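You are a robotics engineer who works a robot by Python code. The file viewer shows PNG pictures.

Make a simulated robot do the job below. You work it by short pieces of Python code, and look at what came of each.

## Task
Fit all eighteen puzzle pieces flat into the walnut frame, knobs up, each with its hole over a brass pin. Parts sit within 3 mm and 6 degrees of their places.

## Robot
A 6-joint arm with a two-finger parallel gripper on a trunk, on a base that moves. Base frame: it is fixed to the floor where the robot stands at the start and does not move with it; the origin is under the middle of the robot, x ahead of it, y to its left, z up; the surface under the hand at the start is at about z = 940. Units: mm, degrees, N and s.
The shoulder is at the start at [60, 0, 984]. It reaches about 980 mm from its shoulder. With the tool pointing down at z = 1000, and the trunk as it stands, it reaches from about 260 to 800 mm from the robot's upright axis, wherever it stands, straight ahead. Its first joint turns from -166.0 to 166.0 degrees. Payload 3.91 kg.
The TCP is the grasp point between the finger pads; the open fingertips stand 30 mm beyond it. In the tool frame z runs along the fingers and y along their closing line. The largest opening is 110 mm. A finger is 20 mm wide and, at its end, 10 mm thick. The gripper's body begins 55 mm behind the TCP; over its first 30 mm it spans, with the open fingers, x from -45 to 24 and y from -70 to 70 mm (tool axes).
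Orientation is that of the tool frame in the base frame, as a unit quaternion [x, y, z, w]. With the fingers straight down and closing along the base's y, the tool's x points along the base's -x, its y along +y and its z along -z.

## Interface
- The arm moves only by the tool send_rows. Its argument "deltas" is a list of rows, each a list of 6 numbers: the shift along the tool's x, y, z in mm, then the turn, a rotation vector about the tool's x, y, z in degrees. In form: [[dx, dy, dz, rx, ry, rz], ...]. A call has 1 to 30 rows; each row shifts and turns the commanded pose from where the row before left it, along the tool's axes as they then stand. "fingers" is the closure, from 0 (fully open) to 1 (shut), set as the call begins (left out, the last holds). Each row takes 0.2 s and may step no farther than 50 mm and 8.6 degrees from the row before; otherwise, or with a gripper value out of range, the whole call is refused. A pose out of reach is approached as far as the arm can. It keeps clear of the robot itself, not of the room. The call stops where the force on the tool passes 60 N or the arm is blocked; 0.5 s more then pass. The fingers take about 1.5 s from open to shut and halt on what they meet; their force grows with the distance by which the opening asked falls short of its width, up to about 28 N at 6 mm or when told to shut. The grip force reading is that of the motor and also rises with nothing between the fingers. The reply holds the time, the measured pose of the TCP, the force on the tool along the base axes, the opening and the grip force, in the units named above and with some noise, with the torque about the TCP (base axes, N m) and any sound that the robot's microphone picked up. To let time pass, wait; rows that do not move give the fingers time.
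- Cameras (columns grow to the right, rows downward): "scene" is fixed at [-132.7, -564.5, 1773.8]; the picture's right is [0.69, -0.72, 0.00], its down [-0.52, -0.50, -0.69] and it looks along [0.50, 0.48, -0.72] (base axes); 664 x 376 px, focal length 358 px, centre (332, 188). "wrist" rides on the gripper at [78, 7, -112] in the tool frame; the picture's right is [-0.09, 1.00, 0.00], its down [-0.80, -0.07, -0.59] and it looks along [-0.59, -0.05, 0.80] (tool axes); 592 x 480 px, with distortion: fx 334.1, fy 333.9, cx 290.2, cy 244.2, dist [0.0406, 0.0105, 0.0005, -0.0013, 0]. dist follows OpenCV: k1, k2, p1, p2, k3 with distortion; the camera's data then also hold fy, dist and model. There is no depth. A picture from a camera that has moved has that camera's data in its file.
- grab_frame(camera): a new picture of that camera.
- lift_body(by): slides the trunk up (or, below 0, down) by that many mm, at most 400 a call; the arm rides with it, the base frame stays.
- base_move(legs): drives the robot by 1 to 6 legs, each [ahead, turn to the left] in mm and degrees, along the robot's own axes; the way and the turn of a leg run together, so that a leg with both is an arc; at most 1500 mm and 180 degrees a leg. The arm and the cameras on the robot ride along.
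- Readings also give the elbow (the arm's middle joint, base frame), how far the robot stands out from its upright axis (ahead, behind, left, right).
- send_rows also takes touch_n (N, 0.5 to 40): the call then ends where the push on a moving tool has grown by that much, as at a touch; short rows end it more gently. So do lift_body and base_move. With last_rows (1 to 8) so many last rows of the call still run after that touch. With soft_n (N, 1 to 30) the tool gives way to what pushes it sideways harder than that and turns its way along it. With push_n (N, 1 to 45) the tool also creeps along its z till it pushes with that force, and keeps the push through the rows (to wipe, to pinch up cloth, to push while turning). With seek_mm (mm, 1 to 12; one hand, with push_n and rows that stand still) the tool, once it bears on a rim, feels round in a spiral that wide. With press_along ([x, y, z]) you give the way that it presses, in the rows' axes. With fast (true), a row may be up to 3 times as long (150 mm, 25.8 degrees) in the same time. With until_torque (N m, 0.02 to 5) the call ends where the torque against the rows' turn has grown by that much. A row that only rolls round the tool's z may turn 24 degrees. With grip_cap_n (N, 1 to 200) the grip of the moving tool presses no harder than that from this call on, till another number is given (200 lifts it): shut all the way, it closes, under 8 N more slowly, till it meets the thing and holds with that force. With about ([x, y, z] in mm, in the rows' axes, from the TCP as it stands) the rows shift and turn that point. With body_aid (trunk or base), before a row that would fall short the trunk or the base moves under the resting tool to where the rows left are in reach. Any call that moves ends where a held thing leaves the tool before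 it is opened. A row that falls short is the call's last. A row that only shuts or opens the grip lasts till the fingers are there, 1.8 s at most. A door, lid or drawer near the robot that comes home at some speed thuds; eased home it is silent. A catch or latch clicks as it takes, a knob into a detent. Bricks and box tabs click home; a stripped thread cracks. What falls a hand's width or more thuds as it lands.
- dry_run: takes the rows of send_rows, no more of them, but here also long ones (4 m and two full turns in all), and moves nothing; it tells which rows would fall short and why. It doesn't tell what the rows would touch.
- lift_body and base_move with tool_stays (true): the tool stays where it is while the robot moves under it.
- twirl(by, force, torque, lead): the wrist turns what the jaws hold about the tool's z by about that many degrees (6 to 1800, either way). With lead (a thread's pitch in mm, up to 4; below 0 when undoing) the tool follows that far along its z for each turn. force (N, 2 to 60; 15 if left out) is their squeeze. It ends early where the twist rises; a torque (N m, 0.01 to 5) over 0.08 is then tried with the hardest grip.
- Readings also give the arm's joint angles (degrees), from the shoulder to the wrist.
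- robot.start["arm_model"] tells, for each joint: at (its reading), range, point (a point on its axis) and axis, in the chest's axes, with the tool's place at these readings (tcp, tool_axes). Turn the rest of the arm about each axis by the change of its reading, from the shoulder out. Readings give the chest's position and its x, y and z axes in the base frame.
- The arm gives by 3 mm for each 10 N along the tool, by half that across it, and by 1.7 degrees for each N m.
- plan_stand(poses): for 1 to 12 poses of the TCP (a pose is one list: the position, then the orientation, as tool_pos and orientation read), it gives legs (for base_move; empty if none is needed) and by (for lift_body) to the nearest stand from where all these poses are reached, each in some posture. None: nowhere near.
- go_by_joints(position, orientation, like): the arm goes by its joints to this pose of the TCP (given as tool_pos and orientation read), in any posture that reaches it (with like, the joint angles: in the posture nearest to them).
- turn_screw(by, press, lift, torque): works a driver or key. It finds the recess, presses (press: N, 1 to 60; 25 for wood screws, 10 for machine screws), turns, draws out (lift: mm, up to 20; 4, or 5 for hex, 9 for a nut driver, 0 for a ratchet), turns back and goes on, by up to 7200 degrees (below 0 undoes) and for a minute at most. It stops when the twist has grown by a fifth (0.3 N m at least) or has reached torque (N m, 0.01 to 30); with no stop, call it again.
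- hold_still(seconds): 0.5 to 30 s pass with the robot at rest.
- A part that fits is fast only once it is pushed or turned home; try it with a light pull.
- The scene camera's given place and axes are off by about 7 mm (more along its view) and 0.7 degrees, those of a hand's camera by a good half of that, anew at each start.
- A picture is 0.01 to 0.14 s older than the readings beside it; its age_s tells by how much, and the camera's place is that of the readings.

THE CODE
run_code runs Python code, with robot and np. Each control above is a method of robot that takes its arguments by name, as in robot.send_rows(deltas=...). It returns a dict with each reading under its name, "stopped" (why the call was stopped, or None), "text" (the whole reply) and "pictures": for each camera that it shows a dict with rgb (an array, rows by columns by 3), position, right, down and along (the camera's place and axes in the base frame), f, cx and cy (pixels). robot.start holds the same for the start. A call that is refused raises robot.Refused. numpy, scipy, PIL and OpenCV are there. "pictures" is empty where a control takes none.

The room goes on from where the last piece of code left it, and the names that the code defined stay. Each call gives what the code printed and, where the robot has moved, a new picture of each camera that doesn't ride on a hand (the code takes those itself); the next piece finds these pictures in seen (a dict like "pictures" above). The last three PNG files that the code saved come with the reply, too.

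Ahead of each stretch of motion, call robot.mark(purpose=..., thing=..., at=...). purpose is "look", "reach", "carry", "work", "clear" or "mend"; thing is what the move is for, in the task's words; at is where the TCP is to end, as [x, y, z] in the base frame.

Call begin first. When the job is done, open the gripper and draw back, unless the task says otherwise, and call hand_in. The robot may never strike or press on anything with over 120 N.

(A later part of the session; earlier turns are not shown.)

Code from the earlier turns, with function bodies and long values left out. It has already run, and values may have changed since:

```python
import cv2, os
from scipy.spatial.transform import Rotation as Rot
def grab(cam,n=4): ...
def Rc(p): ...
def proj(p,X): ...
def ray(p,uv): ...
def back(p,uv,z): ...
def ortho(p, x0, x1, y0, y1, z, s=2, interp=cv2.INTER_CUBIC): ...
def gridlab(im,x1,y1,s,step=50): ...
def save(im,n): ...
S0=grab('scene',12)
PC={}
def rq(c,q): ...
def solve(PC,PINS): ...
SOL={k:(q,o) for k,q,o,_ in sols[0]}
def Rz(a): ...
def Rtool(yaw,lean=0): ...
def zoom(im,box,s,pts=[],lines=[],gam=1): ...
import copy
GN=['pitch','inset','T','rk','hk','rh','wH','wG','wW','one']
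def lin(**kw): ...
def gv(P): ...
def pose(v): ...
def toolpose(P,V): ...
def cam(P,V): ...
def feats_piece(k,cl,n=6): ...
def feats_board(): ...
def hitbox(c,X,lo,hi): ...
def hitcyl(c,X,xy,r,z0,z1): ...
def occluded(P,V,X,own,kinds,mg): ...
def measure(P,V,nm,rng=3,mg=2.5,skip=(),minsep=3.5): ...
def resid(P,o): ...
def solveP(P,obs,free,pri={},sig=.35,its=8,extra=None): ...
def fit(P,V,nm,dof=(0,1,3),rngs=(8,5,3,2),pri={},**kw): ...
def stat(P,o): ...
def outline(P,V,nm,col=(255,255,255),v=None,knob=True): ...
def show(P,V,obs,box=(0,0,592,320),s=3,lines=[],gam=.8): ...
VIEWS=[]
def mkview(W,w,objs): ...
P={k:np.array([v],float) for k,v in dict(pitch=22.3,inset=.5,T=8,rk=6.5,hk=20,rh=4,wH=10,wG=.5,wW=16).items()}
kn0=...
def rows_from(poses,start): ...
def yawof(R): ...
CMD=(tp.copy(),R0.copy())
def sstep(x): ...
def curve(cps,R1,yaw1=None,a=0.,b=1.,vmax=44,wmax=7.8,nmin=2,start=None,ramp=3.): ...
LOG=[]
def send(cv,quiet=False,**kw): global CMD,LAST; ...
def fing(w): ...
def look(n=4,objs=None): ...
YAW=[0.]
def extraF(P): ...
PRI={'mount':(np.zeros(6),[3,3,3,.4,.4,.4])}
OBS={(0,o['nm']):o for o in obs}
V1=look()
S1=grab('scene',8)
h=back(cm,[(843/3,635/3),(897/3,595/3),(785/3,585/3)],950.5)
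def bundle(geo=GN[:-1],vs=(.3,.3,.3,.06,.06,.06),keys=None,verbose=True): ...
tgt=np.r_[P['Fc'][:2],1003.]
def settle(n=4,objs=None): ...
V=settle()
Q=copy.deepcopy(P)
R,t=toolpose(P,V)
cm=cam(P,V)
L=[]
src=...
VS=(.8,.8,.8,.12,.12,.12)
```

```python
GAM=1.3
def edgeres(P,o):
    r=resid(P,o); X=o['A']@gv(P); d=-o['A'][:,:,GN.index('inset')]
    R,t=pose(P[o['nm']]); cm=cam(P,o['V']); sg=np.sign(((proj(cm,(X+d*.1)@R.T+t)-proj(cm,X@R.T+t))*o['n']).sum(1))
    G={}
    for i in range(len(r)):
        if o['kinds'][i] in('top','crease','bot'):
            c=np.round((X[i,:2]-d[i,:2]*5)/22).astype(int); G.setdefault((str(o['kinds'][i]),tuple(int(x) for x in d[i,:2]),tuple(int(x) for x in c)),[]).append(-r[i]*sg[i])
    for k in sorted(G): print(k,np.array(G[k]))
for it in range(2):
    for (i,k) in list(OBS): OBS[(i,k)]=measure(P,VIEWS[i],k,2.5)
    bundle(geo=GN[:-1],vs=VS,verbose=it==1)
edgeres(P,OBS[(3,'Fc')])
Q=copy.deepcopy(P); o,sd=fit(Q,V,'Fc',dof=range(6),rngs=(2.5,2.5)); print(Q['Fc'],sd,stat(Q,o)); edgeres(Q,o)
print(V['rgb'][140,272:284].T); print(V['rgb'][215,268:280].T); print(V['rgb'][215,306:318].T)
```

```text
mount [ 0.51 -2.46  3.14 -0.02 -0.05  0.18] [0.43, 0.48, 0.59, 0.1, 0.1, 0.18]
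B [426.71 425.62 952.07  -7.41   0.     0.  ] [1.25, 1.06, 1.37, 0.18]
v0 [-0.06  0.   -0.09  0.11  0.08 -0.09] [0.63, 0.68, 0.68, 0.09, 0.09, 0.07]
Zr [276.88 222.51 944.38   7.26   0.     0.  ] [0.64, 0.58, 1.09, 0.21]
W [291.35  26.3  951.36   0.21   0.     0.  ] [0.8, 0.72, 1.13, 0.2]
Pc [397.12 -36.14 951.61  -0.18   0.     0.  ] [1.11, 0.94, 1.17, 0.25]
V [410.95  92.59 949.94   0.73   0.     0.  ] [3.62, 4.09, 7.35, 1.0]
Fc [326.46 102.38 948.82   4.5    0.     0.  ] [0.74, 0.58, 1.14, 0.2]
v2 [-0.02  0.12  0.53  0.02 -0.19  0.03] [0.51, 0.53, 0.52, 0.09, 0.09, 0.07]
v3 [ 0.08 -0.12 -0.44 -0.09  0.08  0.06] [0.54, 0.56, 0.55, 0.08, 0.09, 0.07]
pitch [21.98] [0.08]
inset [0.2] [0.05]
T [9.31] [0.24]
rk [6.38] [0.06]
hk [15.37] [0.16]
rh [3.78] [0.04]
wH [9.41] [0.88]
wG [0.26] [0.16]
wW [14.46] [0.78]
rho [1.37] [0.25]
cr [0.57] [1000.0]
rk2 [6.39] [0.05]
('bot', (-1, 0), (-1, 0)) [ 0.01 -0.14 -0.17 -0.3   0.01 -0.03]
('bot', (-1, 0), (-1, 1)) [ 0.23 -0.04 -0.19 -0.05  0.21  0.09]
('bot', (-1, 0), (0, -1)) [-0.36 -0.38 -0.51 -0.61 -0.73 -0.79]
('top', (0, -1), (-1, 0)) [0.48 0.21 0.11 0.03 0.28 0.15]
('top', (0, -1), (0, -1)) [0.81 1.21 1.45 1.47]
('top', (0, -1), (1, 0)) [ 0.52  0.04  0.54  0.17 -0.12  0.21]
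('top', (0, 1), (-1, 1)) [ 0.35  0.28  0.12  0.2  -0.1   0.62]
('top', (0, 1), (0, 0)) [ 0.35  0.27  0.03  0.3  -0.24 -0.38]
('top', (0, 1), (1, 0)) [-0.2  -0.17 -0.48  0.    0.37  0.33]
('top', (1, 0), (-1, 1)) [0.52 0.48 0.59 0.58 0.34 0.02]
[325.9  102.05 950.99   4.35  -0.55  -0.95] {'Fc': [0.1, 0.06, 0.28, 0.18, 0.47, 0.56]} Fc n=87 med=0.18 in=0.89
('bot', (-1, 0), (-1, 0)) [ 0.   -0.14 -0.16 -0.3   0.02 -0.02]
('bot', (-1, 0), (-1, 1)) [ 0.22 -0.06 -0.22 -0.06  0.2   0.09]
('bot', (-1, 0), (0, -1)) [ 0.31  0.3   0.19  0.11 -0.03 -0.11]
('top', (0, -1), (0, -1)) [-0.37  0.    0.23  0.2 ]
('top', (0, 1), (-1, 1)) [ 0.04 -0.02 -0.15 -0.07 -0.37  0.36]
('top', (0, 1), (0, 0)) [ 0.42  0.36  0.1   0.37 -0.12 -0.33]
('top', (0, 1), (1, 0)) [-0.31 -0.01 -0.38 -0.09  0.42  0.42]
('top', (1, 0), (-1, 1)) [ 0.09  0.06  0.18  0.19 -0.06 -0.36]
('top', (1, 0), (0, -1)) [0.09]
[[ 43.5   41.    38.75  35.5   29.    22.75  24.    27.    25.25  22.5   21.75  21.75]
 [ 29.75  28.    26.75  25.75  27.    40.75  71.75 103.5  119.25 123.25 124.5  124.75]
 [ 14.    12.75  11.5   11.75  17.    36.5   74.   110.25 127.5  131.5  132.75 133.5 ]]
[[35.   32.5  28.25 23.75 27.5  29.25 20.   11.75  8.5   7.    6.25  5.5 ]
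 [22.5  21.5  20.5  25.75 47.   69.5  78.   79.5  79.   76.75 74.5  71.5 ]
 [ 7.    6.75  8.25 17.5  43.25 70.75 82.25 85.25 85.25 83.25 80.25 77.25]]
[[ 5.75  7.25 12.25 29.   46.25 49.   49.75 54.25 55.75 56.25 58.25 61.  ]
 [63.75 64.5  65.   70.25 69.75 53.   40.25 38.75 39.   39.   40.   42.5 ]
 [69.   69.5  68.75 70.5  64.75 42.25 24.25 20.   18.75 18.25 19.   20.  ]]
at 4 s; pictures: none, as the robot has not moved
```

```python
src=src.replace("ok=~occluded(P,V,X,nm,kinds,mg)","g0=g.copy(); g0[[GN.index('rho'),GN.index('cr')]]=0; ok=~occluded(P,V,(A@g0)@R.T+t,nm,kinds,mg)")
exec(src)
P['rho'][0]=.5; P['cr'][0]=.15; P['inset'][0]=.5
for it in range(3):
    for (i,k) in list(OBS): OBS[(i,k)]=measure(P,VIEWS[i],k,2.5)
    bundle(geo=GN[:-1],vs=VS,verbose=it==2)
edgeres(P,OBS[(3,'Fc')])
for (i,k),o in OBS.items():
    Q=copy.deepcopy(P); sd=solveP(Q,[o],{k:(0,1,2,3)}); a=Q[k].copy()
    sd=solveP(Q,[o],{k:(0,1,2,3),'inset':(0,)}); b=Q[k].copy(); ins=Q['inset'].copy()
    Q=copy.deepcopy(P); sd=solveP(Q,[o],{k:range(6)}); print(i,k,a[:4],b[2],ins,Q[k],sd[k])
```

```text
mount [ 0.37 -3.23  3.02 -0.25  0.02  0.08] [0.42, 0.45, 0.59, 0.09, 0.09, 0.18]
B [426.83 426.43 951.04  -7.37   0.     0.  ] [1.23, 1.05, 1.29, 0.18]
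v0 [ 0.    0.01 -0.12 -0.03  0.09 -0.1 ] [0.63, 0.68, 0.68, 0.08, 0.08, 0.07]
Zr [276.62 223.02 944.8    7.24   0.     0.  ] [0.64, 0.57, 1.07, 0.2]
W [291.65  26.07 950.49   0.06   0.     0.  ] [0.8, 0.71, 1.1, 0.19]
Pc [397.46 -36.04 950.75  -0.05   0.     0.  ] [1.08, 0.91, 1.12, 0.21]
V [410.74  93.5  950.41   0.63   0.     0.  ] [1.42, 1.24, 2.08, 0.38]
Fc [326.54 102.58 948.54   4.73   0.     0.  ] [0.73, 0.57, 1.1, 0.2]
v2 [-0.05  0.1   0.75  0.07 -0.13  0.03] [0.51, 0.52, 0.51, 0.08, 0.08, 0.07]
v3 [ 0.05 -0.11 -0.64  0.02  0.06  0.07] [0.54, 0.55, 0.54, 0.08, 0.08, 0.07]
pitch [22.04] [0.08]
inset [0.24] [0.04]
T [9.72] [0.14]
rk [6.39] [0.06]
hk [15.11] [0.12]
rh [3.79] [0.04]
wH [9.57] [0.9]
wG [0.26] [0.16]
wW [14.39] [0.8]
rho [1.47] [0.19]
cr [0.57] [0.06]
rk2 [6.41] [0.05]
('bot', (-1, 0), (-1, 0)) [-0.1  -0.22 -0.22 -0.33  0.   -0.01]
('bot', (-1, 0), (-1, 1)) [-0.04 -0.28 -0.41 -0.24  0.04 -0.06]
('bot', (-1, 0), (0, -1)) [-0.27 -0.27 -0.37 -0.45 -0.54 -0.58]
('crease', (-1, 0), (-1, 0)) [0.05 0.25 0.24 0.22 0.22 0.08]
('crease', (-1, 0), (-1, 1)) [ 0.21  0.14 -0.07  0.05 -0.04  0.08]
('crease', (-1, 0), (0, -1)) [-0.11 -0.13 -0.19 -0.33 -0.1  -0.19]
('top', (0, -1), (-1, 0)) [0.48 0.23 0.14 0.07 0.33 0.21]
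('top', (0, -1), (0, -1)) [0.78 1.19 1.44 1.48]
('top', (0, -1), (1, 0)) [0.68 0.2  0.72 0.36 0.07 0.41]
('top', (0, 1), (-1, 1)) [0.4  0.34 0.2  0.3  0.01 0.75]
('top', (0, 1), (0, 0)) [ 0.3   0.23  0.01  0.28 -0.24 -0.37]
('top', (0, 1), (1, 0)) [-0.33 -0.29 -0.58 -0.09  0.29  0.26]
('top', (1, 0), (-1, 1)) [0.64 0.63 0.76 0.78 0.56 0.27]
('top', (1, 0), (0, -1)) [1.13]
('top', (1, 0), (1, 0)) [1.45 1.39 1.48 1.45 1.39 1.24]
0 B [426.83 426.43 951.04  -7.37] 951.0419438765936 [0.24] [426.82 426.42 951.04  -7.33   0.09   0.08] [0.1, 0.06, 0.19, 0.03, 0.08, 0.07]
0 Zr [276.98 222.39 942.66   7.39] 942.719456389086 [0.26] [276.96 222.47 942.89   7.37  -0.21   0.29] [0.38, 0.58, 2.34, 0.23, 0.86, 1.0]
0 W [291.61  26.31 950.7    0.13] 950.1998246427997 [0.17] [291.56  26.51 950.98   0.08  -0.22   0.39] [0.45, 1.63, 2.27, 0.25, 0.53, 0.54]
0 Pc [397.38 -35.8  951.12  -0.17] 950.4009300365932 [0.19] [397.32 -35.69 951.25  -0.28   0.02   0.14] [0.95, 1.62, 1.84, 0.54, 0.44, 0.6]
0 V [410.74  93.5  950.41   0.63] 948.2990165617433 [0.1] [411.18  92.97 949.47   0.64  -0.2   -0.08] [1.68, 1.88, 3.28, 0.33, 0.68, 0.66]
2 Fc [324.26 102.33 951.71   4.55] 946.8808505781066 [-0.08] [324.95 102.33 950.83   4.09   0.1   -1.97] [0.8, 0.38, 1.32, 0.96, 1.66, 0.78]
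2 Zr [276.7  223.05 944.78   7.35] 945.1908337347284 [0.3] [276.65 222.99 944.93   7.07  -0.39  -0.44] [0.12, 0.2, 0.33, 0.15, 0.25, 0.23]
2 W [291.77  25.95 950.32   0.04] 950.0653465115475 [0.2] [291.63  26.08 950.64   0.08   0.27   0.  ] [0.15, 0.15, 0.33, 0.08, 0.21, 0.18]
2 Pc [397.53 -36.11 950.67  -0.13] 950.2464206466043 [0.18] [397.9  -36.14 950.69   0.46  -0.13  -0.97] [0.48, 0.32, 0.44, 0.44, 0.28, 0.58]
3 Fc [325.99 102.26 950.56   4.64] 950.4955292978019 [0.23] [326.14 102.32 950.19   4.53  -0.08  -0.84] [0.08, 0.04, 0.2, 0.11, 0.33, 0.21]
3 Zr [276.89 224.03 943.51   7.36] 943.2106015683128 [0.21] [276.75 223.68 943.9    7.15  -0.56  -0.32] [0.14, 0.35, 0.44, 0.19, 0.23, 0.27]
3 W [291.45  26.19 950.77   0.26] 951.3343275698352 [0.37] [291.54  26.05 950.25   0.25  -0.53  -0.13] [0.07, 0.09, 0.27, 0.07, 0.23, 0.2]
3 Pc [397.45 -36.03 950.75   0.  ] 950.4687155774149 [0.19] [397.69 -36.2  950.51   0.17  -0.06  -0.24] [0.24, 0.18, 0.25, 0.15, 0.18, 0.16]
at 4 s; pictures: none, as the robot has not moved
```

```python
OBS.pop((2,'Fc'))
PRI['rho']=([.8],[.15]); PRI['pitch']=([22],[.1])
for it in range(2):
    for (i,k) in list(OBS): OBS[(i,k)]=measure(P,VIEWS[i],k,2.5)
    bundle(geo=GN[:-1],vs=VS,verbose=it==1)
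R,t=toolpose(P,V); tgt=P['Fc'][:3]+[0,0,33.5]+(CMD[0]-t); print(tgt,CMD[0]-t)
r=send(curve([tgt+[0,0,10],tgt],CMD[1],vmax=15,ramp=2))
def still(n): return ([CMD]*n,YAW[0])
r=send(still(1),fingers=1.0)
V=settle()
def inhand(P,V,nm):
    R,t=toolpose(P,V); Rp,tp_=pose(P[nm]); return R.T@Rp,R.T@(tp_-t)
Q=copy.deepcopy(P)
for k in['Fc','W','Pc']:
    o,sd=fit(Q,V,k,rngs=(5,3)); o,sd=fit(Q,V,k,dof=(0,1,2,3),rngs=(3,2.5))
    if o: print(stat(Q,o),Q[k],sd,inhand(Q,V,k)[1])
o,sd=fit(Q,V,'Fc',dof=range(6),rngs=(2.5,2.5)); print(stat(Q,o),Q['Fc'],sd,inhand(Q,V,'Fc')[1])
save(show(Q,V,[o],(200,90,400,290),6),'b.png')
```

```text
mount [ 0.3  -3.16  2.98 -0.24  0.04  0.1 ] [0.42, 0.45, 0.59, 0.09, 0.09, 0.18]
B [426.39 426.21 951.57  -7.37   0.     0.  ] [1.14, 0.93, 1.15, 0.18]
v0 [-0.09 -0.06 -0.09 -0.01  0.08 -0.09] [0.63, 0.62, 0.64, 0.08, 0.08, 0.07]
Zr [276.61 222.91 944.69   7.29   0.     0.  ] [0.63, 0.56, 0.99, 0.2]
W [291.52  26.15 950.53   0.08   0.     0.  ] [0.78, 0.65, 1.0, 0.19]
Pc [397.28 -35.98 950.69  -0.07   0.     0.  ] [1.02, 0.82, 1.02, 0.21]
V [410.24  93.82 950.87   0.66   0.     0.  ] [1.32, 1.18, 1.95, 0.37]
v2 [ 0.04  0.28  0.73 -0.   -0.08  0.01] [0.5, 0.51, 0.5, 0.08, 0.08, 0.07]
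Fc [325.74 102.06 951.05   4.6    0.     0.  ] [0.7, 0.56, 0.99, 0.2]
v3 [ 0.06 -0.22 -0.64  0.07  0.02  0.08] [0.53, 0.53, 0.53, 0.08, 0.08, 0.07]
pitch [22.01] [0.06]
inset [0.44] [0.03]
T [9.32] [0.1]
rk [6.43] [0.06]
hk [15.29] [0.11]
rh [3.76] [0.05]
wH [9.56] [0.9]
wG [0.25] [0.16]
wW [14.37] [0.8]
rho [0.72] [0.12]
cr [0.38] [0.06]
rk2 [6.41] [0.05]
[326.75 102.67 984.17] [ 1.02  0.61 -0.38]
t=5.0 pos [326.8, 103.7, 986.2] err [0.05 1.03 2.03] [-0.1  -0.13  0.06] F [0.1, 0.3, 0.9] M [-0.02, -0.03, -0.01] w 32.0 0.0  [("joints allow a turn about the tool's z of", [160.0, -170.0])]
t=5.8 pos [326.7, 103.7, 986.3] err [-0.05  1.03  2.13] [-0.08 -0.24  0.06] F [0.1, 0.1, 1.2] M [-0.01, 0.0, -0.02] w 12.0 28.3  [('mean force', [0.07, 0.33, 0.87]), ("joints allow a turn about the tool's z of", [160.0, -170.0])]
 settled 1 [326.82 102.   985.5 ] err [ 0.07 -0.67  1.32] [-0.05 -0.01 -0.  ]
Fc n=86 med=0.12 in=0.99 [326.61 101.72 952.23   4.36   0.     0.  ] {'Fc': [0.06, 0.05, 0.15, 0.07]} [ 0.27 -0.19 33.27]
W n=114 med=0.23 in=0.86 [292.17  25.87 951.89   0.24   0.     0.  ] {'W': [0.04, 0.06, 0.12, 0.05]} [ 53.17 -64.54  33.66]
Pc n=70 med=0.08 in=0.99 [398.35 -36.63 951.38   0.12   0.     0.  ] {'Pc': [0.28, 0.21, 0.3, 0.12]} [ -33.22 -152.39   34.24]
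Fc n=80 med=0.13 in=0.99 [326.63 101.69 952.2    4.28  -0.14  -0.27] {'Fc': [0.07, 0.06, 0.17, 0.23, 0.55, 0.22]} [ 0.26 -0.22 33.29]
at 6 s; pictures: scene, b.png
```

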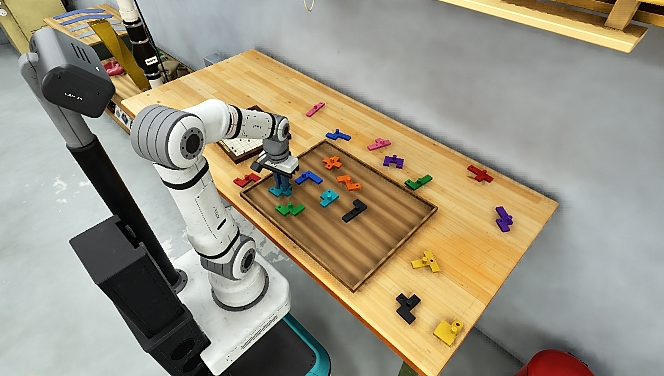

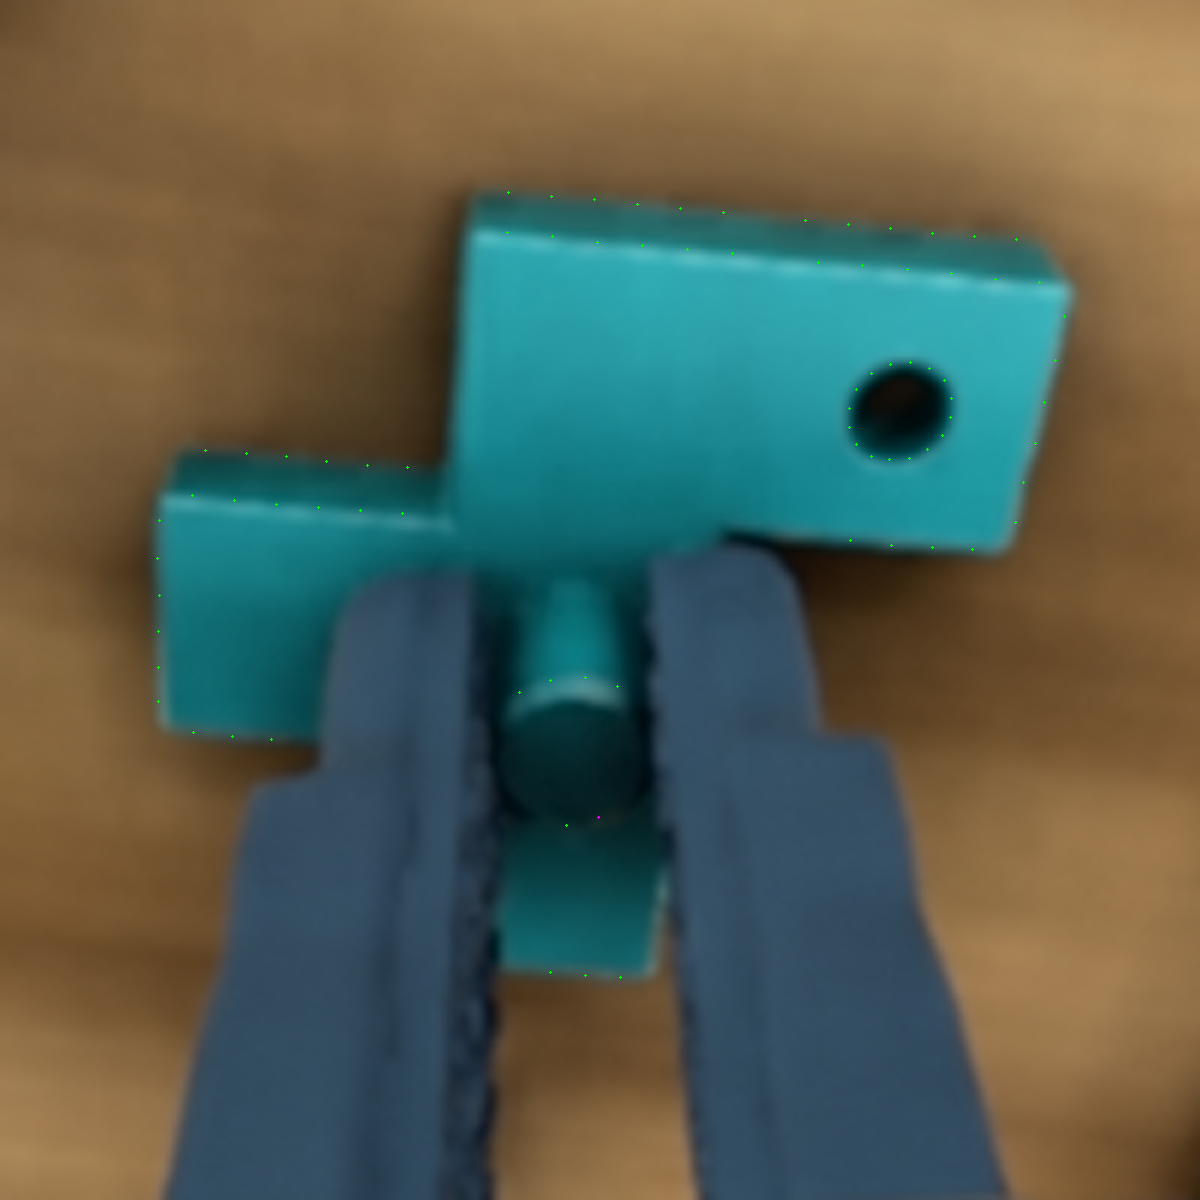

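```python
NAME={'I':'pink I','Nb':'blue N','Yp':'pink Y','U':'purple U','Lg':'green L','Yr':'red Y','Np':'purple N','X':'orange X','Zo':'orange Z','V':'blue V','Pc':'cyan P','Lk':'black L','Ty':'yellow T','Zr':'red Z','Fc':'cyan F','W':'green W','Fk':'black F','Py':'yellow P'}
def mark(p,k,at): robot.mark(purpose=p,thing=NAME[k]+' puzzle piece',at=[round(float(x),1) for x in at])
def vec(R,t):
    z=R[:,2]; ax=np.cross([0,0,1.],z); s=np.linalg.norm(ax); rv=ax/s*np.arcsin(s) if s>1e-9 else np.zeros(3)
    M=Rot.from_rotvec(rv).as_matrix().T@R
    return np.r_[t,np.degrees(np.arctan2(M[1,0],M[0,0])),np.degrees(rv[:2])]
def goal(P,k,up=0,B='B'):
    q,(i,j)=SOL[k]; R,t=pose(P[B]); p=P['pitch'][0]
    return R@Rz(90*q), t+R@np.array([(i-4)*p,(j-4.5)*p,P['T'][0]+up])
def tool_for(G,H):
    R=G[0]@H[0].T; return G[1]-R@H[1],R
def setheld(P,V,k,H):
    R,t=toolpose(P,V); P[k]=vec(R@H[0],t+R@H[1])
for k in['W','Pc']: OBS[(V['id'],k)]=measure(Q,V,k,2.5)
Q['Fc'][4:]=0; o,sd=fit(Q,V,'Fc',dof=range(4),rngs=(2.5,)); H=inhand(Q,V,'Fc')
k='Fc'
tg,Rg=tool_for(goal(P,k,18),H); print(tg,yawof(Rg))
a=CMD[0].copy()
cv=curve([a+[0,0,30],a+[0,0,85],tg+[0,0,60],tg+[0,0,25],tg],Rg,a=.1,b=.85,vmax=40)
print(len(cv[0]),robot.dry_run(deltas=rows_from(cv[0],CMD))['text'])
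mark('carry',k,tg-[0,0,18])
r=send(cv)
V=settle()
Q=copy.deepcopy(P); setheld(Q,V,k,H)
ob,sd=fit(Q,V,'B',rngs=(8,5,3)); ob,sd=fit(Q,V,'B',dof=range(6),rngs=(3,2.5)); print(stat(Q,ob),Q['B'],sd)
o,sd=fit(Q,V,k,dof=range(4),rngs=(3,2.5)); print(stat(Q,o),Q[k],sd,inhand(Q,V,k)[1],H[1],Rot.from_matrix(inhand(Q,V,k)[0]@H[0].T).as_rotvec(degrees=True))
print(vec(*goal(Q,k)))
save(show(Q,V,[o,ob]),'a.png')
```

```text
[ 452.71  456.35 1012.16] 3.2618832501901425
16 every row is in reach
t=9.4 pos [453.7, 456.1, 1013.0] err [ 0.99 -0.25  0.84] [ 0.04  0.22 -0.17] F [0.3, -0.4, -0.3] M [-0.06, -0.01, 0.01] w 11.9 28.0  [("joints allow a turn about the tool's z of", [120.0, -210.0])]
 settled 1 [ 453.57  455.52 1011.15] err [ 0.85 -0.83 -1.01] [-0.02  0.26 -0.19]
B n=333 med=0.11 in=0.99 [428.54 426.03 948.89  -7.34   0.17   0.  ] {'B': [0.02, 0.02, 0.04, 0.01, 0.03, 0.04]}
Fc n=88 med=0.24 in=0.92 [453.44 455.31 977.16  -7.4   -0.02   0.26] {'Fc': [0.07, 0.04, 0.15, 0.08]} [-0.01 -0.18 34.  ] [ 0.27 -0.19 33.27] [ 0.   -0.   -0.16]
[454.58 455.94 958.3   -7.34   0.17   0.  ]
at 9 s; pictures: scene, a.png
```

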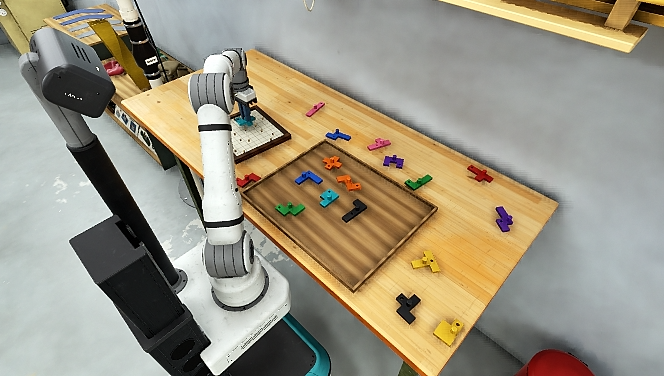

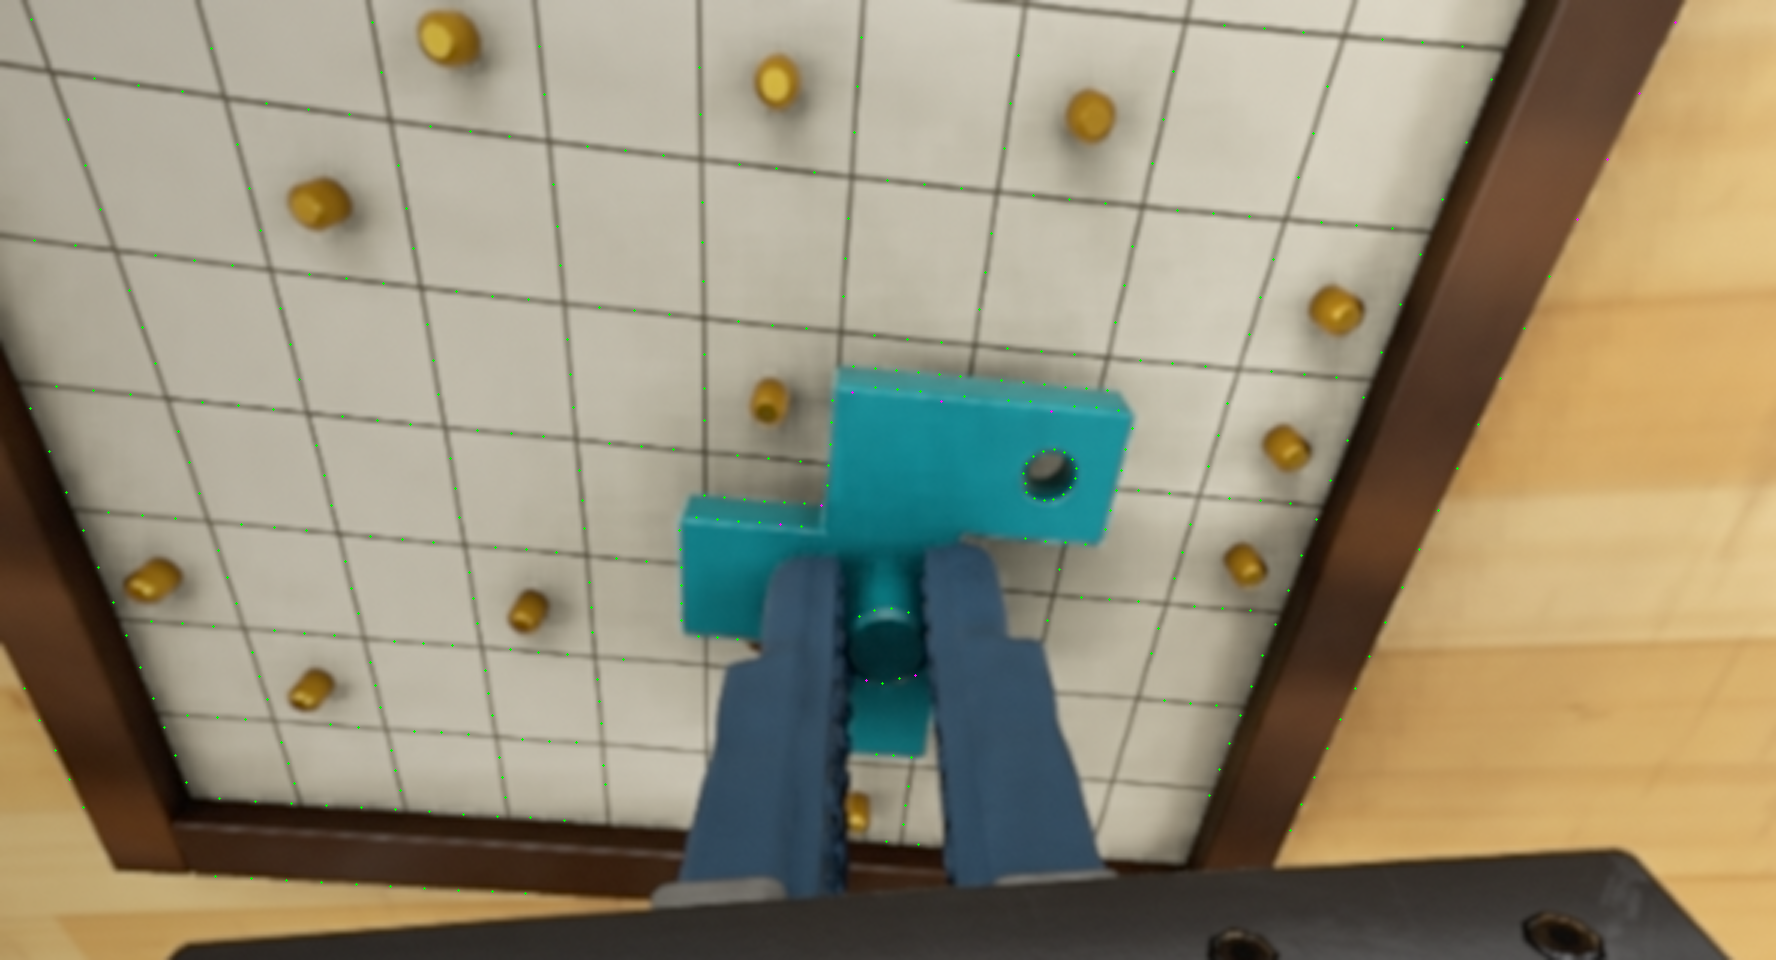

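```python
src4=r'''
def fitheld(Q,V,k,rngs=(3,2.5),tilt=.4,zs=None):
    # piece fit with its own edge biases, which are put back afterwards
    keep={g:Q[g].copy() for g in('inset','T','cr','rh')}; v0=Q[k].copy()
    pri={'inset':(keep['inset'],[.2]),'T':(keep['T'],[.4]),'cr':(keep['cr'],[.1]),'rh':(keep['rh'],[.2]),k:(v0,[9,9,zs or 9,9,tilt,tilt])}
    for rng in rngs:
        o=measure(Q,V,k,rng); sd=solveP(Q,[o],{k:range(6),**{g:(0,) for g in keep}},pri)
    st=stat(Q,o)+' '+str(np.array([Q[g][0] for g in keep]))
    for g in keep: Q[g]=keep[g]
    return o,sd[k],st
def relerr(Q,k,nm=None):
    Rg,tg=goal(Q,k); Rb,_=pose(Q['B']); R,t=pose(Q[nm or k])
    return np.r_[Rb.T@(t-tg),(Rb.T@Rot.from_matrix(R@Rg.T).as_rotvec(degrees=True))[[2,0,1]]]
'''
exec(src4)
for gm in(1,1.3,1.7):
    GAM=gm
    Q2=copy.deepcopy(Q); setheld(Q2,VIEWS[4],k,H); o,sd,st=fitheld(Q2,VIEWS[4],k); print(gm,st,inhand(Q2,VIEWS[4],k)[1],Rot.from_matrix(inhand(Q2,VIEWS[4],k)[0]@H[0].T).as_rotvec(degrees=True),sd)
    Q2=copy.deepcopy(Q); setheld(Q2,V,k,H); o,sd,st=fitheld(Q2,V,k); print(gm,st,inhand(Q2,V,k)[1],Rot.from_matrix(inhand(Q2,V,k)[0]@H[0].T).as_rotvec(degrees=True),sd)
GAM=1.3
o,sd,st=fitheld(Q,V,k); e=relerr(Q,k); print(e)
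OBS[(V['id'],'B')]=ob
Rb,_=pose(Q['B']); d=-(Rb@e[:3]); tg=CMD[0]+d; Rg=Rz(-e[3])@CMD[1]
cv=curve([tg+[0,0,14],tg+[0,0,10],tg],Rg,b=.4,vmax=4.5,ramp=1.5); print(len(cv[0]))
r=send(cv,touch_n=7)
V=settle(); H=inhand(Q,VIEWS[-2],k)
setheld(Q,V,k,H)
ob,sd=fit(Q,V,'B',rngs=(6,3)); ob,sd=fit(Q,V,'B',dof=range(6),rngs=(3,2.5)); print(stat(Q,ob),Q['B'],sd)
o,sd,st=fitheld(Q,V,k); print(st,inhand(Q,V,k)[1],relerr(Q,k))
save(show(Q,V,[o,ob],(180,80,420,290),6),'a.png')
```

```text
1 Fc n=88 med=0.11 in=0.97 [0.33 8.86 0.37 3.73] [ 0.17 -0.22 33.49] [0.14 0.04 0.06] [0.14, 0.07, 0.3, 0.12, 0.28, 0.2]
1 Fc n=87 med=0.10 in=0.91 [0.41 8.7  0.3  3.86] [-0.1  -0.14 34.4 ] [ 0.26 -0.18 -0.05] [0.15, 0.05, 0.3, 0.11, 0.29, 0.21]
1.3 Fc n=86 med=0.10 in=0.99 [0.4  9.06 0.37 3.8 ] [ 0.2  -0.18 33.46] [ 0.26 -0.05  0.1 ] [0.14, 0.07, 0.3, 0.12, 0.28, 0.2]
1.3 Fc n=87 med=0.11 in=0.94 [0.35 8.73 0.31 3.9 ] [-0.11 -0.15 34.36] [ 0.17 -0.14 -0.07] [0.15, 0.05, 0.31, 0.11, 0.29, 0.21]
1.7 Fc n=79 med=0.11 in=1.00 [0.43 9.21 0.39 3.87] [ 0.22 -0.21 33.48] [ 0.08 -0.07  0.  ] [0.15, 0.08, 0.31, 0.15, 0.33, 0.21]
1.7 Fc n=87 med=0.11 in=0.94 [0.31 8.81 0.33 3.94] [-0.11 -0.17 34.29] [ 0.1  -0.08 -0.09] [0.16, 0.05, 0.31, 0.11, 0.29, 0.21]
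[-0.97 -0.67 18.5  -0.15 -0.36  0.06]
6
t=10.9 pos [454.1, 456.2, 995.0] err [ 0.33 -0.75  1.33] [ 0.04  0.22 -0.32] F [0.3, -0.8, -1.3] M [0.0, 0.0, -0.02] w 11.9 28.1  [("joints allow a turn about the tool's z of", [120.0, -210.0])]
 settled 1 [453.2  457.08 993.17] err [-0.57  0.14 -0.5 ] [-0.02  0.24 -0.21]
B n=289 med=0.11 in=0.99 [426.96 426.64 949.7   -7.23   0.15   0.02] {'B': [0.02, 0.02, 0.04, 0.01, 0.03, 0.04]}
Fc n=87 med=0.20 in=0.83 [ 0.28 11.6   0.52  3.8 ] [-0.07 -0.15 34.38] [ 0.14  0.32 -0.3  -0.14 -0.34  0.34]
at 11 s; pictures: scene, a.png
```

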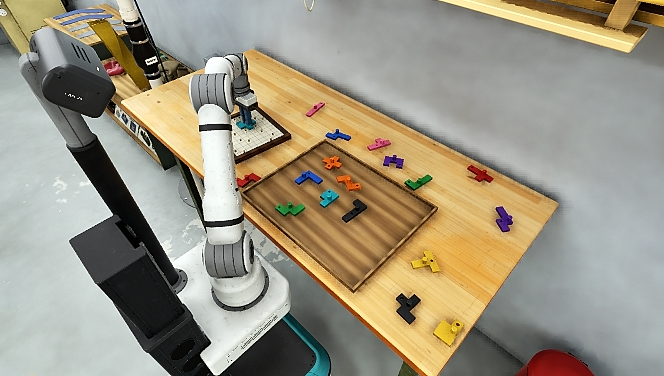

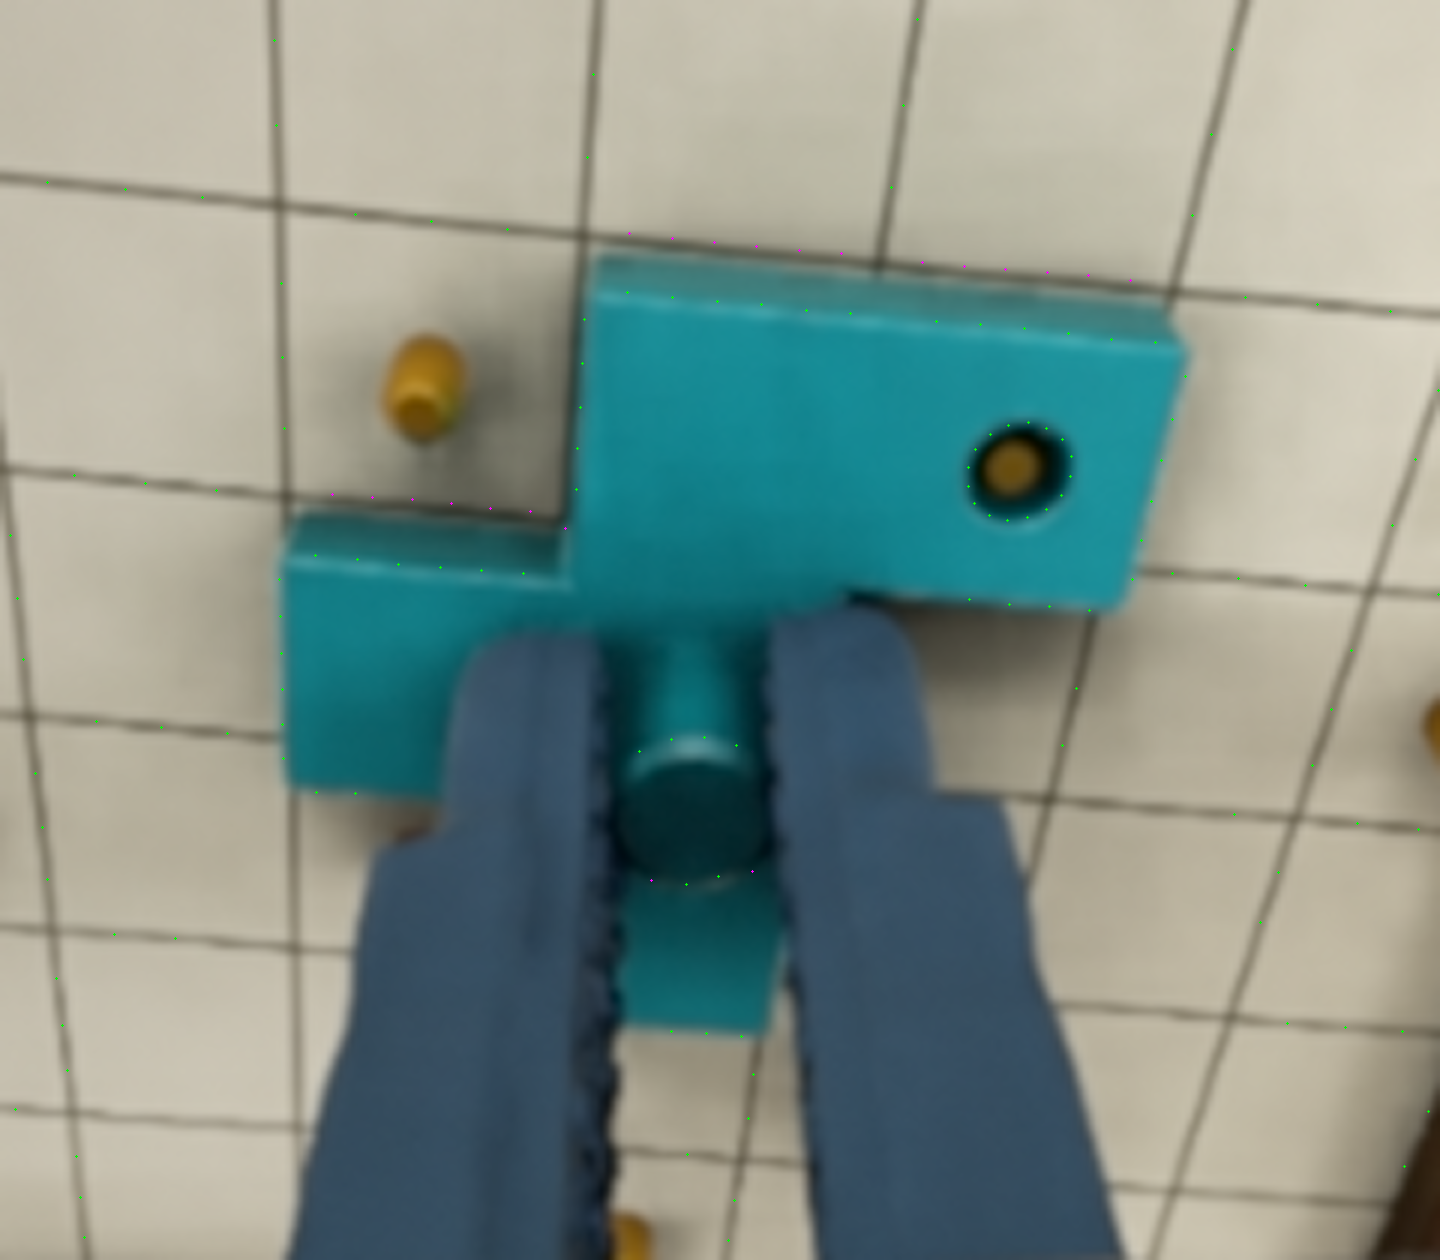

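```python
OBS[(V['id'],'B')]=ob
tg=CMD[0]+np.r_[-(Rb@[0,.3,0])[:2],-1.8]
mark('work',k,tg)
r=send(([(tg,CMD[1])]*3,YAW[0]))
V=settle(); setheld(Q,V,k,H)
ob,sd=fit(Q,V,'B',rngs=(6,3)); ob,sd=fit(Q,V,'B',dof=range(6),rngs=(3,2.5)); print(stat(Q,ob),Q['B'],sd)
print('rigid',relerr(Q,k))
o,sd,st=fitheld(Q,V,k); print(st,inhand(Q,V,k)[1],relerr(Q,k))
save(show(Q,V,[o,ob],(180,80,420,290),6),'a.png')
```

```text
t=11.6 pos [454.0, 456.1, 993.9] err [ 0.27 -0.55  2.03] [ 0.04  0.11 -0.32] F [0.4, 1.4, 3.1] M [0.01, 0.0, 0.03] w 11.9 28.3  [('mean force', [0.45, 0.88, 3.64]), ("joints allow a turn about the tool's z of", [120.0, -210.0])]
 settled 1 [452.87 456.25 993.09] err [-0.85 -0.4   1.22] [ 0.02  0.15 -0.22]
B n=290 med=0.11 in=0.99 [427.17 426.3  950.47  -7.25   0.12   0.04] {'B': [0.02, 0.02, 0.04, 0.01, 0.03, 0.04]}
rigid [-0.25 -0.2  -1.1  -0.13 -0.25 -0.07]
Fc n=81 med=0.21 in=0.98 [ 0.33 10.17  0.46  3.8 ] [-0.02 -0.15 34.11] [-0.34 -0.21 -0.85  0.   -0.11  0.03]
at 12 s; pictures: scene, a.png
```

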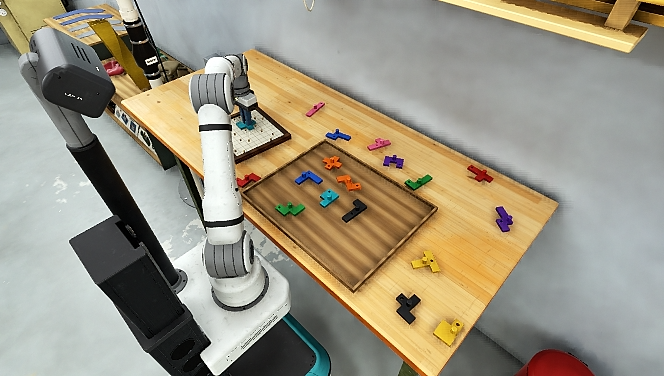

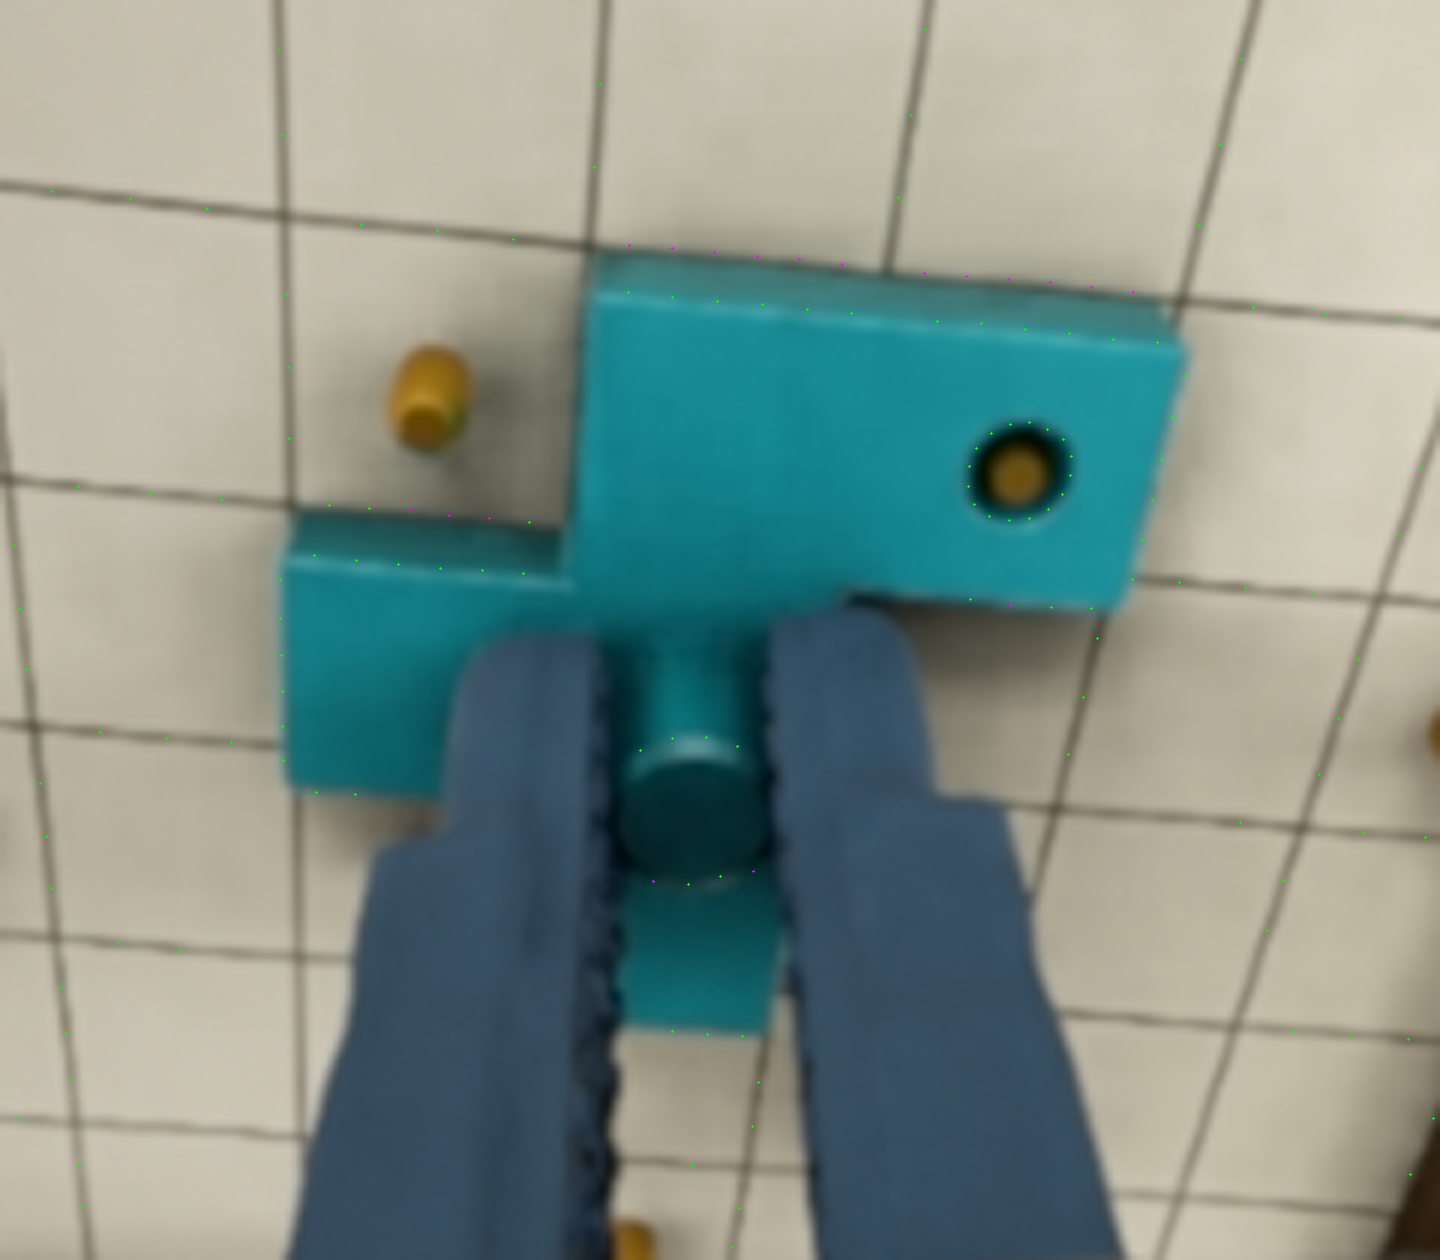

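```python
src5=r'''
def settle(n=4,objs=None):
    V=look(n,objs); V['tcam']=V['t']; V['t']=CMD[0].copy(); V['cmd']=CMD; V['q']=LAST['joint angles']; V['placed']=list(PLACED)
    d=V['tcam']-V['t']
    if np.abs(d).max()>3.5: print('  camera place differs from command by',d); V['t']=V['tcam']
    return V
def Hnom(rel,lean=0):
    Rt=Rtool(rel,lean)
    tip=np.array([0,0,3.5]) if lean==0 else Rz(rel)@np.array([np.interp(lean,[0,30],[0,4.]),0,max(3.5,2.2+10*np.sin(np.radians(lean)))])
    return Rt.T, Rt.T@(-(tip-30*Rt[:,2]))
def clearance(k,H,w=25):
    t,R=tool_for(goal(P,k),H); best=99
    for j in PLACED:
        for z in(3,9,15.3):
            c=R.T@(goal(P,j)[1]+[0,0,z]-t)
            if c[2]>34: continue
            best=min(best,np.hypot(max(abs(c[0])-10,0),max(abs(c[1])-(w/2+11),0))-6.5)
    return best
def quality(k,H):
    Q=dict(P); V=dict(VIEWS[-1]); V['id']=-1; V['w']=12; V['objs']=[k]; V['t'],V['R']=tool_for(goal(P,k),H); setheld(Q,V,k,H)
    cm=cam(Q,V); R,t=pose(Q[k]); F=feats_piece(k,(cm['position']-t)@R); g=gv(P); g[[GN.index('rho'),GN.index('cr')]]=0
    Xl=np.array([f[0] for f in F])@g; Tn=np.array([f[1] for f in F],float); kd=np.array([f[2] for f in F])
    ok=~occluded(Q,V,Xl@R.T+t,k,kd,2.5)&np.isin(kd,['top','crease','hole']); Xl,Tn=Xl[ok],Tn[ok]
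    f=lambda X:proj(cm,X@R.T+t); uv=f(Xl); tt=f(Xl+.1*Tn)-uv; tt/=np.linalg.norm(tt,axis=1)[:,None]; n=np.c_[-tt[:,1],tt[:,0]]
    J=np.array([((f(Xl+.01*d)-uv)*n).sum(1)/.01 for d in[np.eye(3)[0],np.eye(3)[1],np.eye(3)[2],np.cross([0,0,1.],Xl)]])
    C=np.linalg.inv(J@J.T/.7**2+np.eye(4)*1e-6); w=0
    for c in PC[k]['cells']:
        M=np.array([[1,0,0,-c[1]*22],[0,1,0,c[0]*22]]); w=max(w,np.sqrt(np.trace(M@C@M.T)))
    return w
def choose(k,lean=0):
    g=goal(P,k); az1=np.degrees(np.arctan2(P[k][1],P[k][0]-60)); az2=np.degrees(np.arctan2(g[1][1],g[1][0]-60)); out=[]
    D=(vec(*g)[3]-P[k][3]+180)%360-180
    for y1 in (np.arange(-170,171,5.) if lean==0 else az1+np.arange(-10,11,5.)):
        if abs(az1-y1)>135: continue
        H=Hnom(y1-P[k][3],lean); cl=clearance(k,H)
        if cl<3.5: continue
        ql=quality(k,H)
        for d in(D,D-360*np.sign(D)):
            if abs(d)>200 or abs(az2-y1-d)>145: continue
            out.append((ql+abs(y1-YAW[0])/900+abs(d)/900+(abs(az1-y1)+abs(az2-y1-d))/2000+max(0,abs(y1-YAW[0])-120)/200,y1,y1+d,cl,ql))
    out.sort(); print(k,'yaw pick/place, clearance, quality',np.array(out[0][1:])); return out[0][1:3]
def locate(Q,V,k,rad=22,da=12):
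    cm=cam(Q,V); cm['rgb']=V['rgb']; x,y,z,a=Q[k][:4]; h=rad+62
    im=cv2.GaussianBlur(ortho(cm,x-h,x+h+.01,y-h,y+h+.01,z,1,cv2.INTER_LINEAR).astype(np.float32),(0,0),.8)
    gx=np.gradient(im,axis=0); gy=np.gradient(im,axis=1); best=(-1,)
    F=[f for f in feats_piece(k,np.array([0,0,500.])) if f[2] in('top','crease','hole')]; X=np.array([f[0] for f in F])@gv(Q); Tn=np.array([f[1] for f in F],float)
    for th in a+np.arange(-da,da+.1,2):
        Xw=X@Rz(th).T; Tw=Tn@Rz(th).T; S=np.zeros((2*rad+1,2*rad+1))
        for p,t in zip(Xw,Tw):
            i=int(round(h-.5-p[0]))-rad; j=int(round(h-.5-p[1]))-rad; sl=np.s_[i:i+2*rad+1,j:j+2*rad+1]
            S+=np.minimum(np.linalg.norm(gx[sl]*t[1]-gy[sl]*t[0],axis=2),25)**.7
        i,j=np.unravel_index(S.argmax(),S.shape)
        if S.max()>best[0]: best=(S.max(),x-(i-rad),y-(j-rad),th)
    Q[k][[0,1,3]]=best[1:]
def via(a,b,z):
    m=(a+b)/2; m[2]=z; sh=np.array([60,0.]); d=(b-a)[:2]; s=np.clip((sh-a[:2])@d/(d@d),0,1); c=a[:2]+s*d; r=np.linalg.norm(c-sh)
    if r<330 and .1<s<.9: return [np.r_[sh+(c-sh)/r*370,z]]
    return []
def run(cv,**kw):
    ps,y=cv
    if len(ps)>30:
        raise RuntimeError('too many rows %d'%len(ps))
    tx=robot.dry_run(deltas=rows_from(ps,CMD))['text']
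    if 'every row' not in tx: raise RuntimeError(tx)
    r=send(cv,**kw)
    if r['stopped']: print(r['text']); raise RuntimeError('stopped')
    return r
def release(k):
    mark('clear',k,CMD[0]); send(still(1),fingers=fing(24))
    if k not in PLACED: PLACED.append(k)
    P[k]=vec(*goal(P,k))
def reach(k,lean=0,up=28):
    global PLAN
    y1,y2=choose(k,lean); PLAN=dict(k=k,y1=y1,y2=y2,lean=lean)
    tg,Rg=tool_for(pose(P[k]),Hnom(y1-P[k][3],lean)); tg=tg+[0,0,up]; a=CMD[0].copy(); z=max(a[2]+65,tg[2]+45)
    u=np.r_[(tg-a)[:2],0]; u/=np.linalg.norm(u); L=np.linalg.norm(tg-a)+90
    cv=curve([a+[0,0,22],np.r_[a[:2],z]]+via(a,tg,z)+[np.r_[tg[:2],z]-u*25,tg],Rg,y1,a=25/L,b=.97)
    mark('reach',k,tg-[0,0,up]); run(cv,fingers=fing(24) if LAST['grip_width']<27 else fing(LAST['grip_width']))
    return sight(k)
def sight(k,**kw):
    V=settle(); Q=copy.deepcopy(P); locate(Q,V,k,**kw)
    o,sd=fit(Q,V,k,rngs=(5,3)); o,sd=fit(Q,V,k,dof=range(4),rngs=(3,2.5)); print('seen',stat(Q,o),Q[k][:4],'shift',(Q[k]-P[k])[:4],sd[k])
    save(show(Q,V,[o],(130,50,470,300),3),'a.png'); r=resid(Q,o)
    PLAN.update(V=V,Q=Q,ok=len(r)>50 and (np.abs(r)<.7).mean()>.72 and abs(Q[k][2]-P[k][2])<4.5); return PLAN['ok']
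'''
exec(src5)
PLACED=[]
for V_ in VIEWS:
    if 'cmd' in V_: V_['tcam']=V_['t']; V_['t']=V_['cmd'][0].copy()
VIEWS[2]['t']=LOG[0][0][0].copy()
bundle(geo=GN[:-1],vs=(.6,.6,.6,.1,.1,.1))
TRAY=['X','Zo','V','Pc','Lk','W']; zt=P['W'][2]
for j,(x,y) in kn0.items():
    if j in('Fc','Zr','W','Pc','V'): continue
    z=zt if j in TRAY else zt-6; c=S0['position']; p=c+(np.array([x,y,948.])-c)*(z-c[2])/(948-c[2]); P[j][:3]=p+[2,12,0]
release('Fc'); print(reach('X'))
```

```text
mount [ 0.36 -2.79  2.94 -0.14  0.04  0.16] [0.38, 0.31, 0.58, 0.05, 0.05, 0.09]
B [427.46 426.73 950.38  -7.37   0.     0.  ] [0.52, 0.4, 0.71, 0.08]
v0 [ 0.52  0.52 -0.62  0.03  0.06 -0.05] [0.33, 0.33, 0.36, 0.05, 0.06, 0.04]
Zr [277.27 223.34 944.34   7.25   0.     0.  ] [0.44, 0.38, 0.71, 0.11]
W [292.03  26.68 950.5    0.09   0.     0.  ] [0.53, 0.45, 0.7, 0.09]
Pc [397.86 -35.65 950.57  -0.06   0.     0.  ] [0.61, 0.5, 0.72, 0.11]
V [410.74  94.26 950.79   0.65   0.     0.  ] [1.15, 1.06, 1.79, 0.33]
v2 [ 0.04 -0.63 -0.19  0.   -0.04  0.02] [0.33, 0.33, 0.32, 0.06, 0.06, 0.05]
Fc [326.39 102.52 950.74   4.56   0.     0.  ] [0.48, 0.4, 0.71, 0.11]
v3 [-0.32 -0.16  0.09  0.08  0.04  0.08] [0.33, 0.32, 0.32, 0.06, 0.06, 0.04]
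v4 [-0.03  0.12 -0.1   0.01 -0.05  0.01] [0.33, 0.32, 0.35, 0.08, 0.06, 0.05]
v5 [-0.21 -0.05  0.57 -0.05  0.02  0.02] [0.39, 0.37, 0.34, 0.06, 0.06, 0.05]
v6 [-0.01  0.2   0.25 -0.04 -0.01 -0.09] [0.39, 0.37, 0.35, 0.05, 0.06, 0.05]
pitch [22.04] [0.03]
inset [0.47] [0.03]
T [9.3] [0.09]
rk [6.44] [0.06]
hk [15.29] [0.09]
rh [3.8] [0.04]
wH [8.26] [0.41]
wG [0.09] [0.05]
wW [15.65] [0.32]
rho [0.71] [0.11]
cr [0.39] [0.05]
rk2 [6.41] [0.04]
t=12.4 pos [453.9, 457.9, 994.0] err [0.17 1.25 2.13] [ 0.16  0.11 -0.2 ] F [-0.1, 1.6, 5.2] M [-0.06, 0.0, -0.02] w 23.5 0.0  [('mean force', [-0.09, 1.17, 4.06]), ("joints allow a turn about the tool's z of", [120.0, -210.0])]
X yaw pick/place, clearance, quality [ 0.   67.63 69.77  0.2 ]
t=15.7 pos [523.1, 72.1, 1011.6] err [-1.91 -1.   -0.4 ] [ 0.   -0.11  0.  ] F [-0.9, 0.1, -0.2] M [-0.01, -0.05, 0.0] w 23.6 0.1  [("joints allow a turn about the tool's z of", [160.0, -180.0])]
seen X n=102 med=0.20 in=0.94 [526.35  76.96 952.65  13.58] shift [ 1.35  3.87  2.14 -1.42] [0.1, 0.04, 0.24, 0.09]
True
at 16 s; pictures: scene, a.png
```

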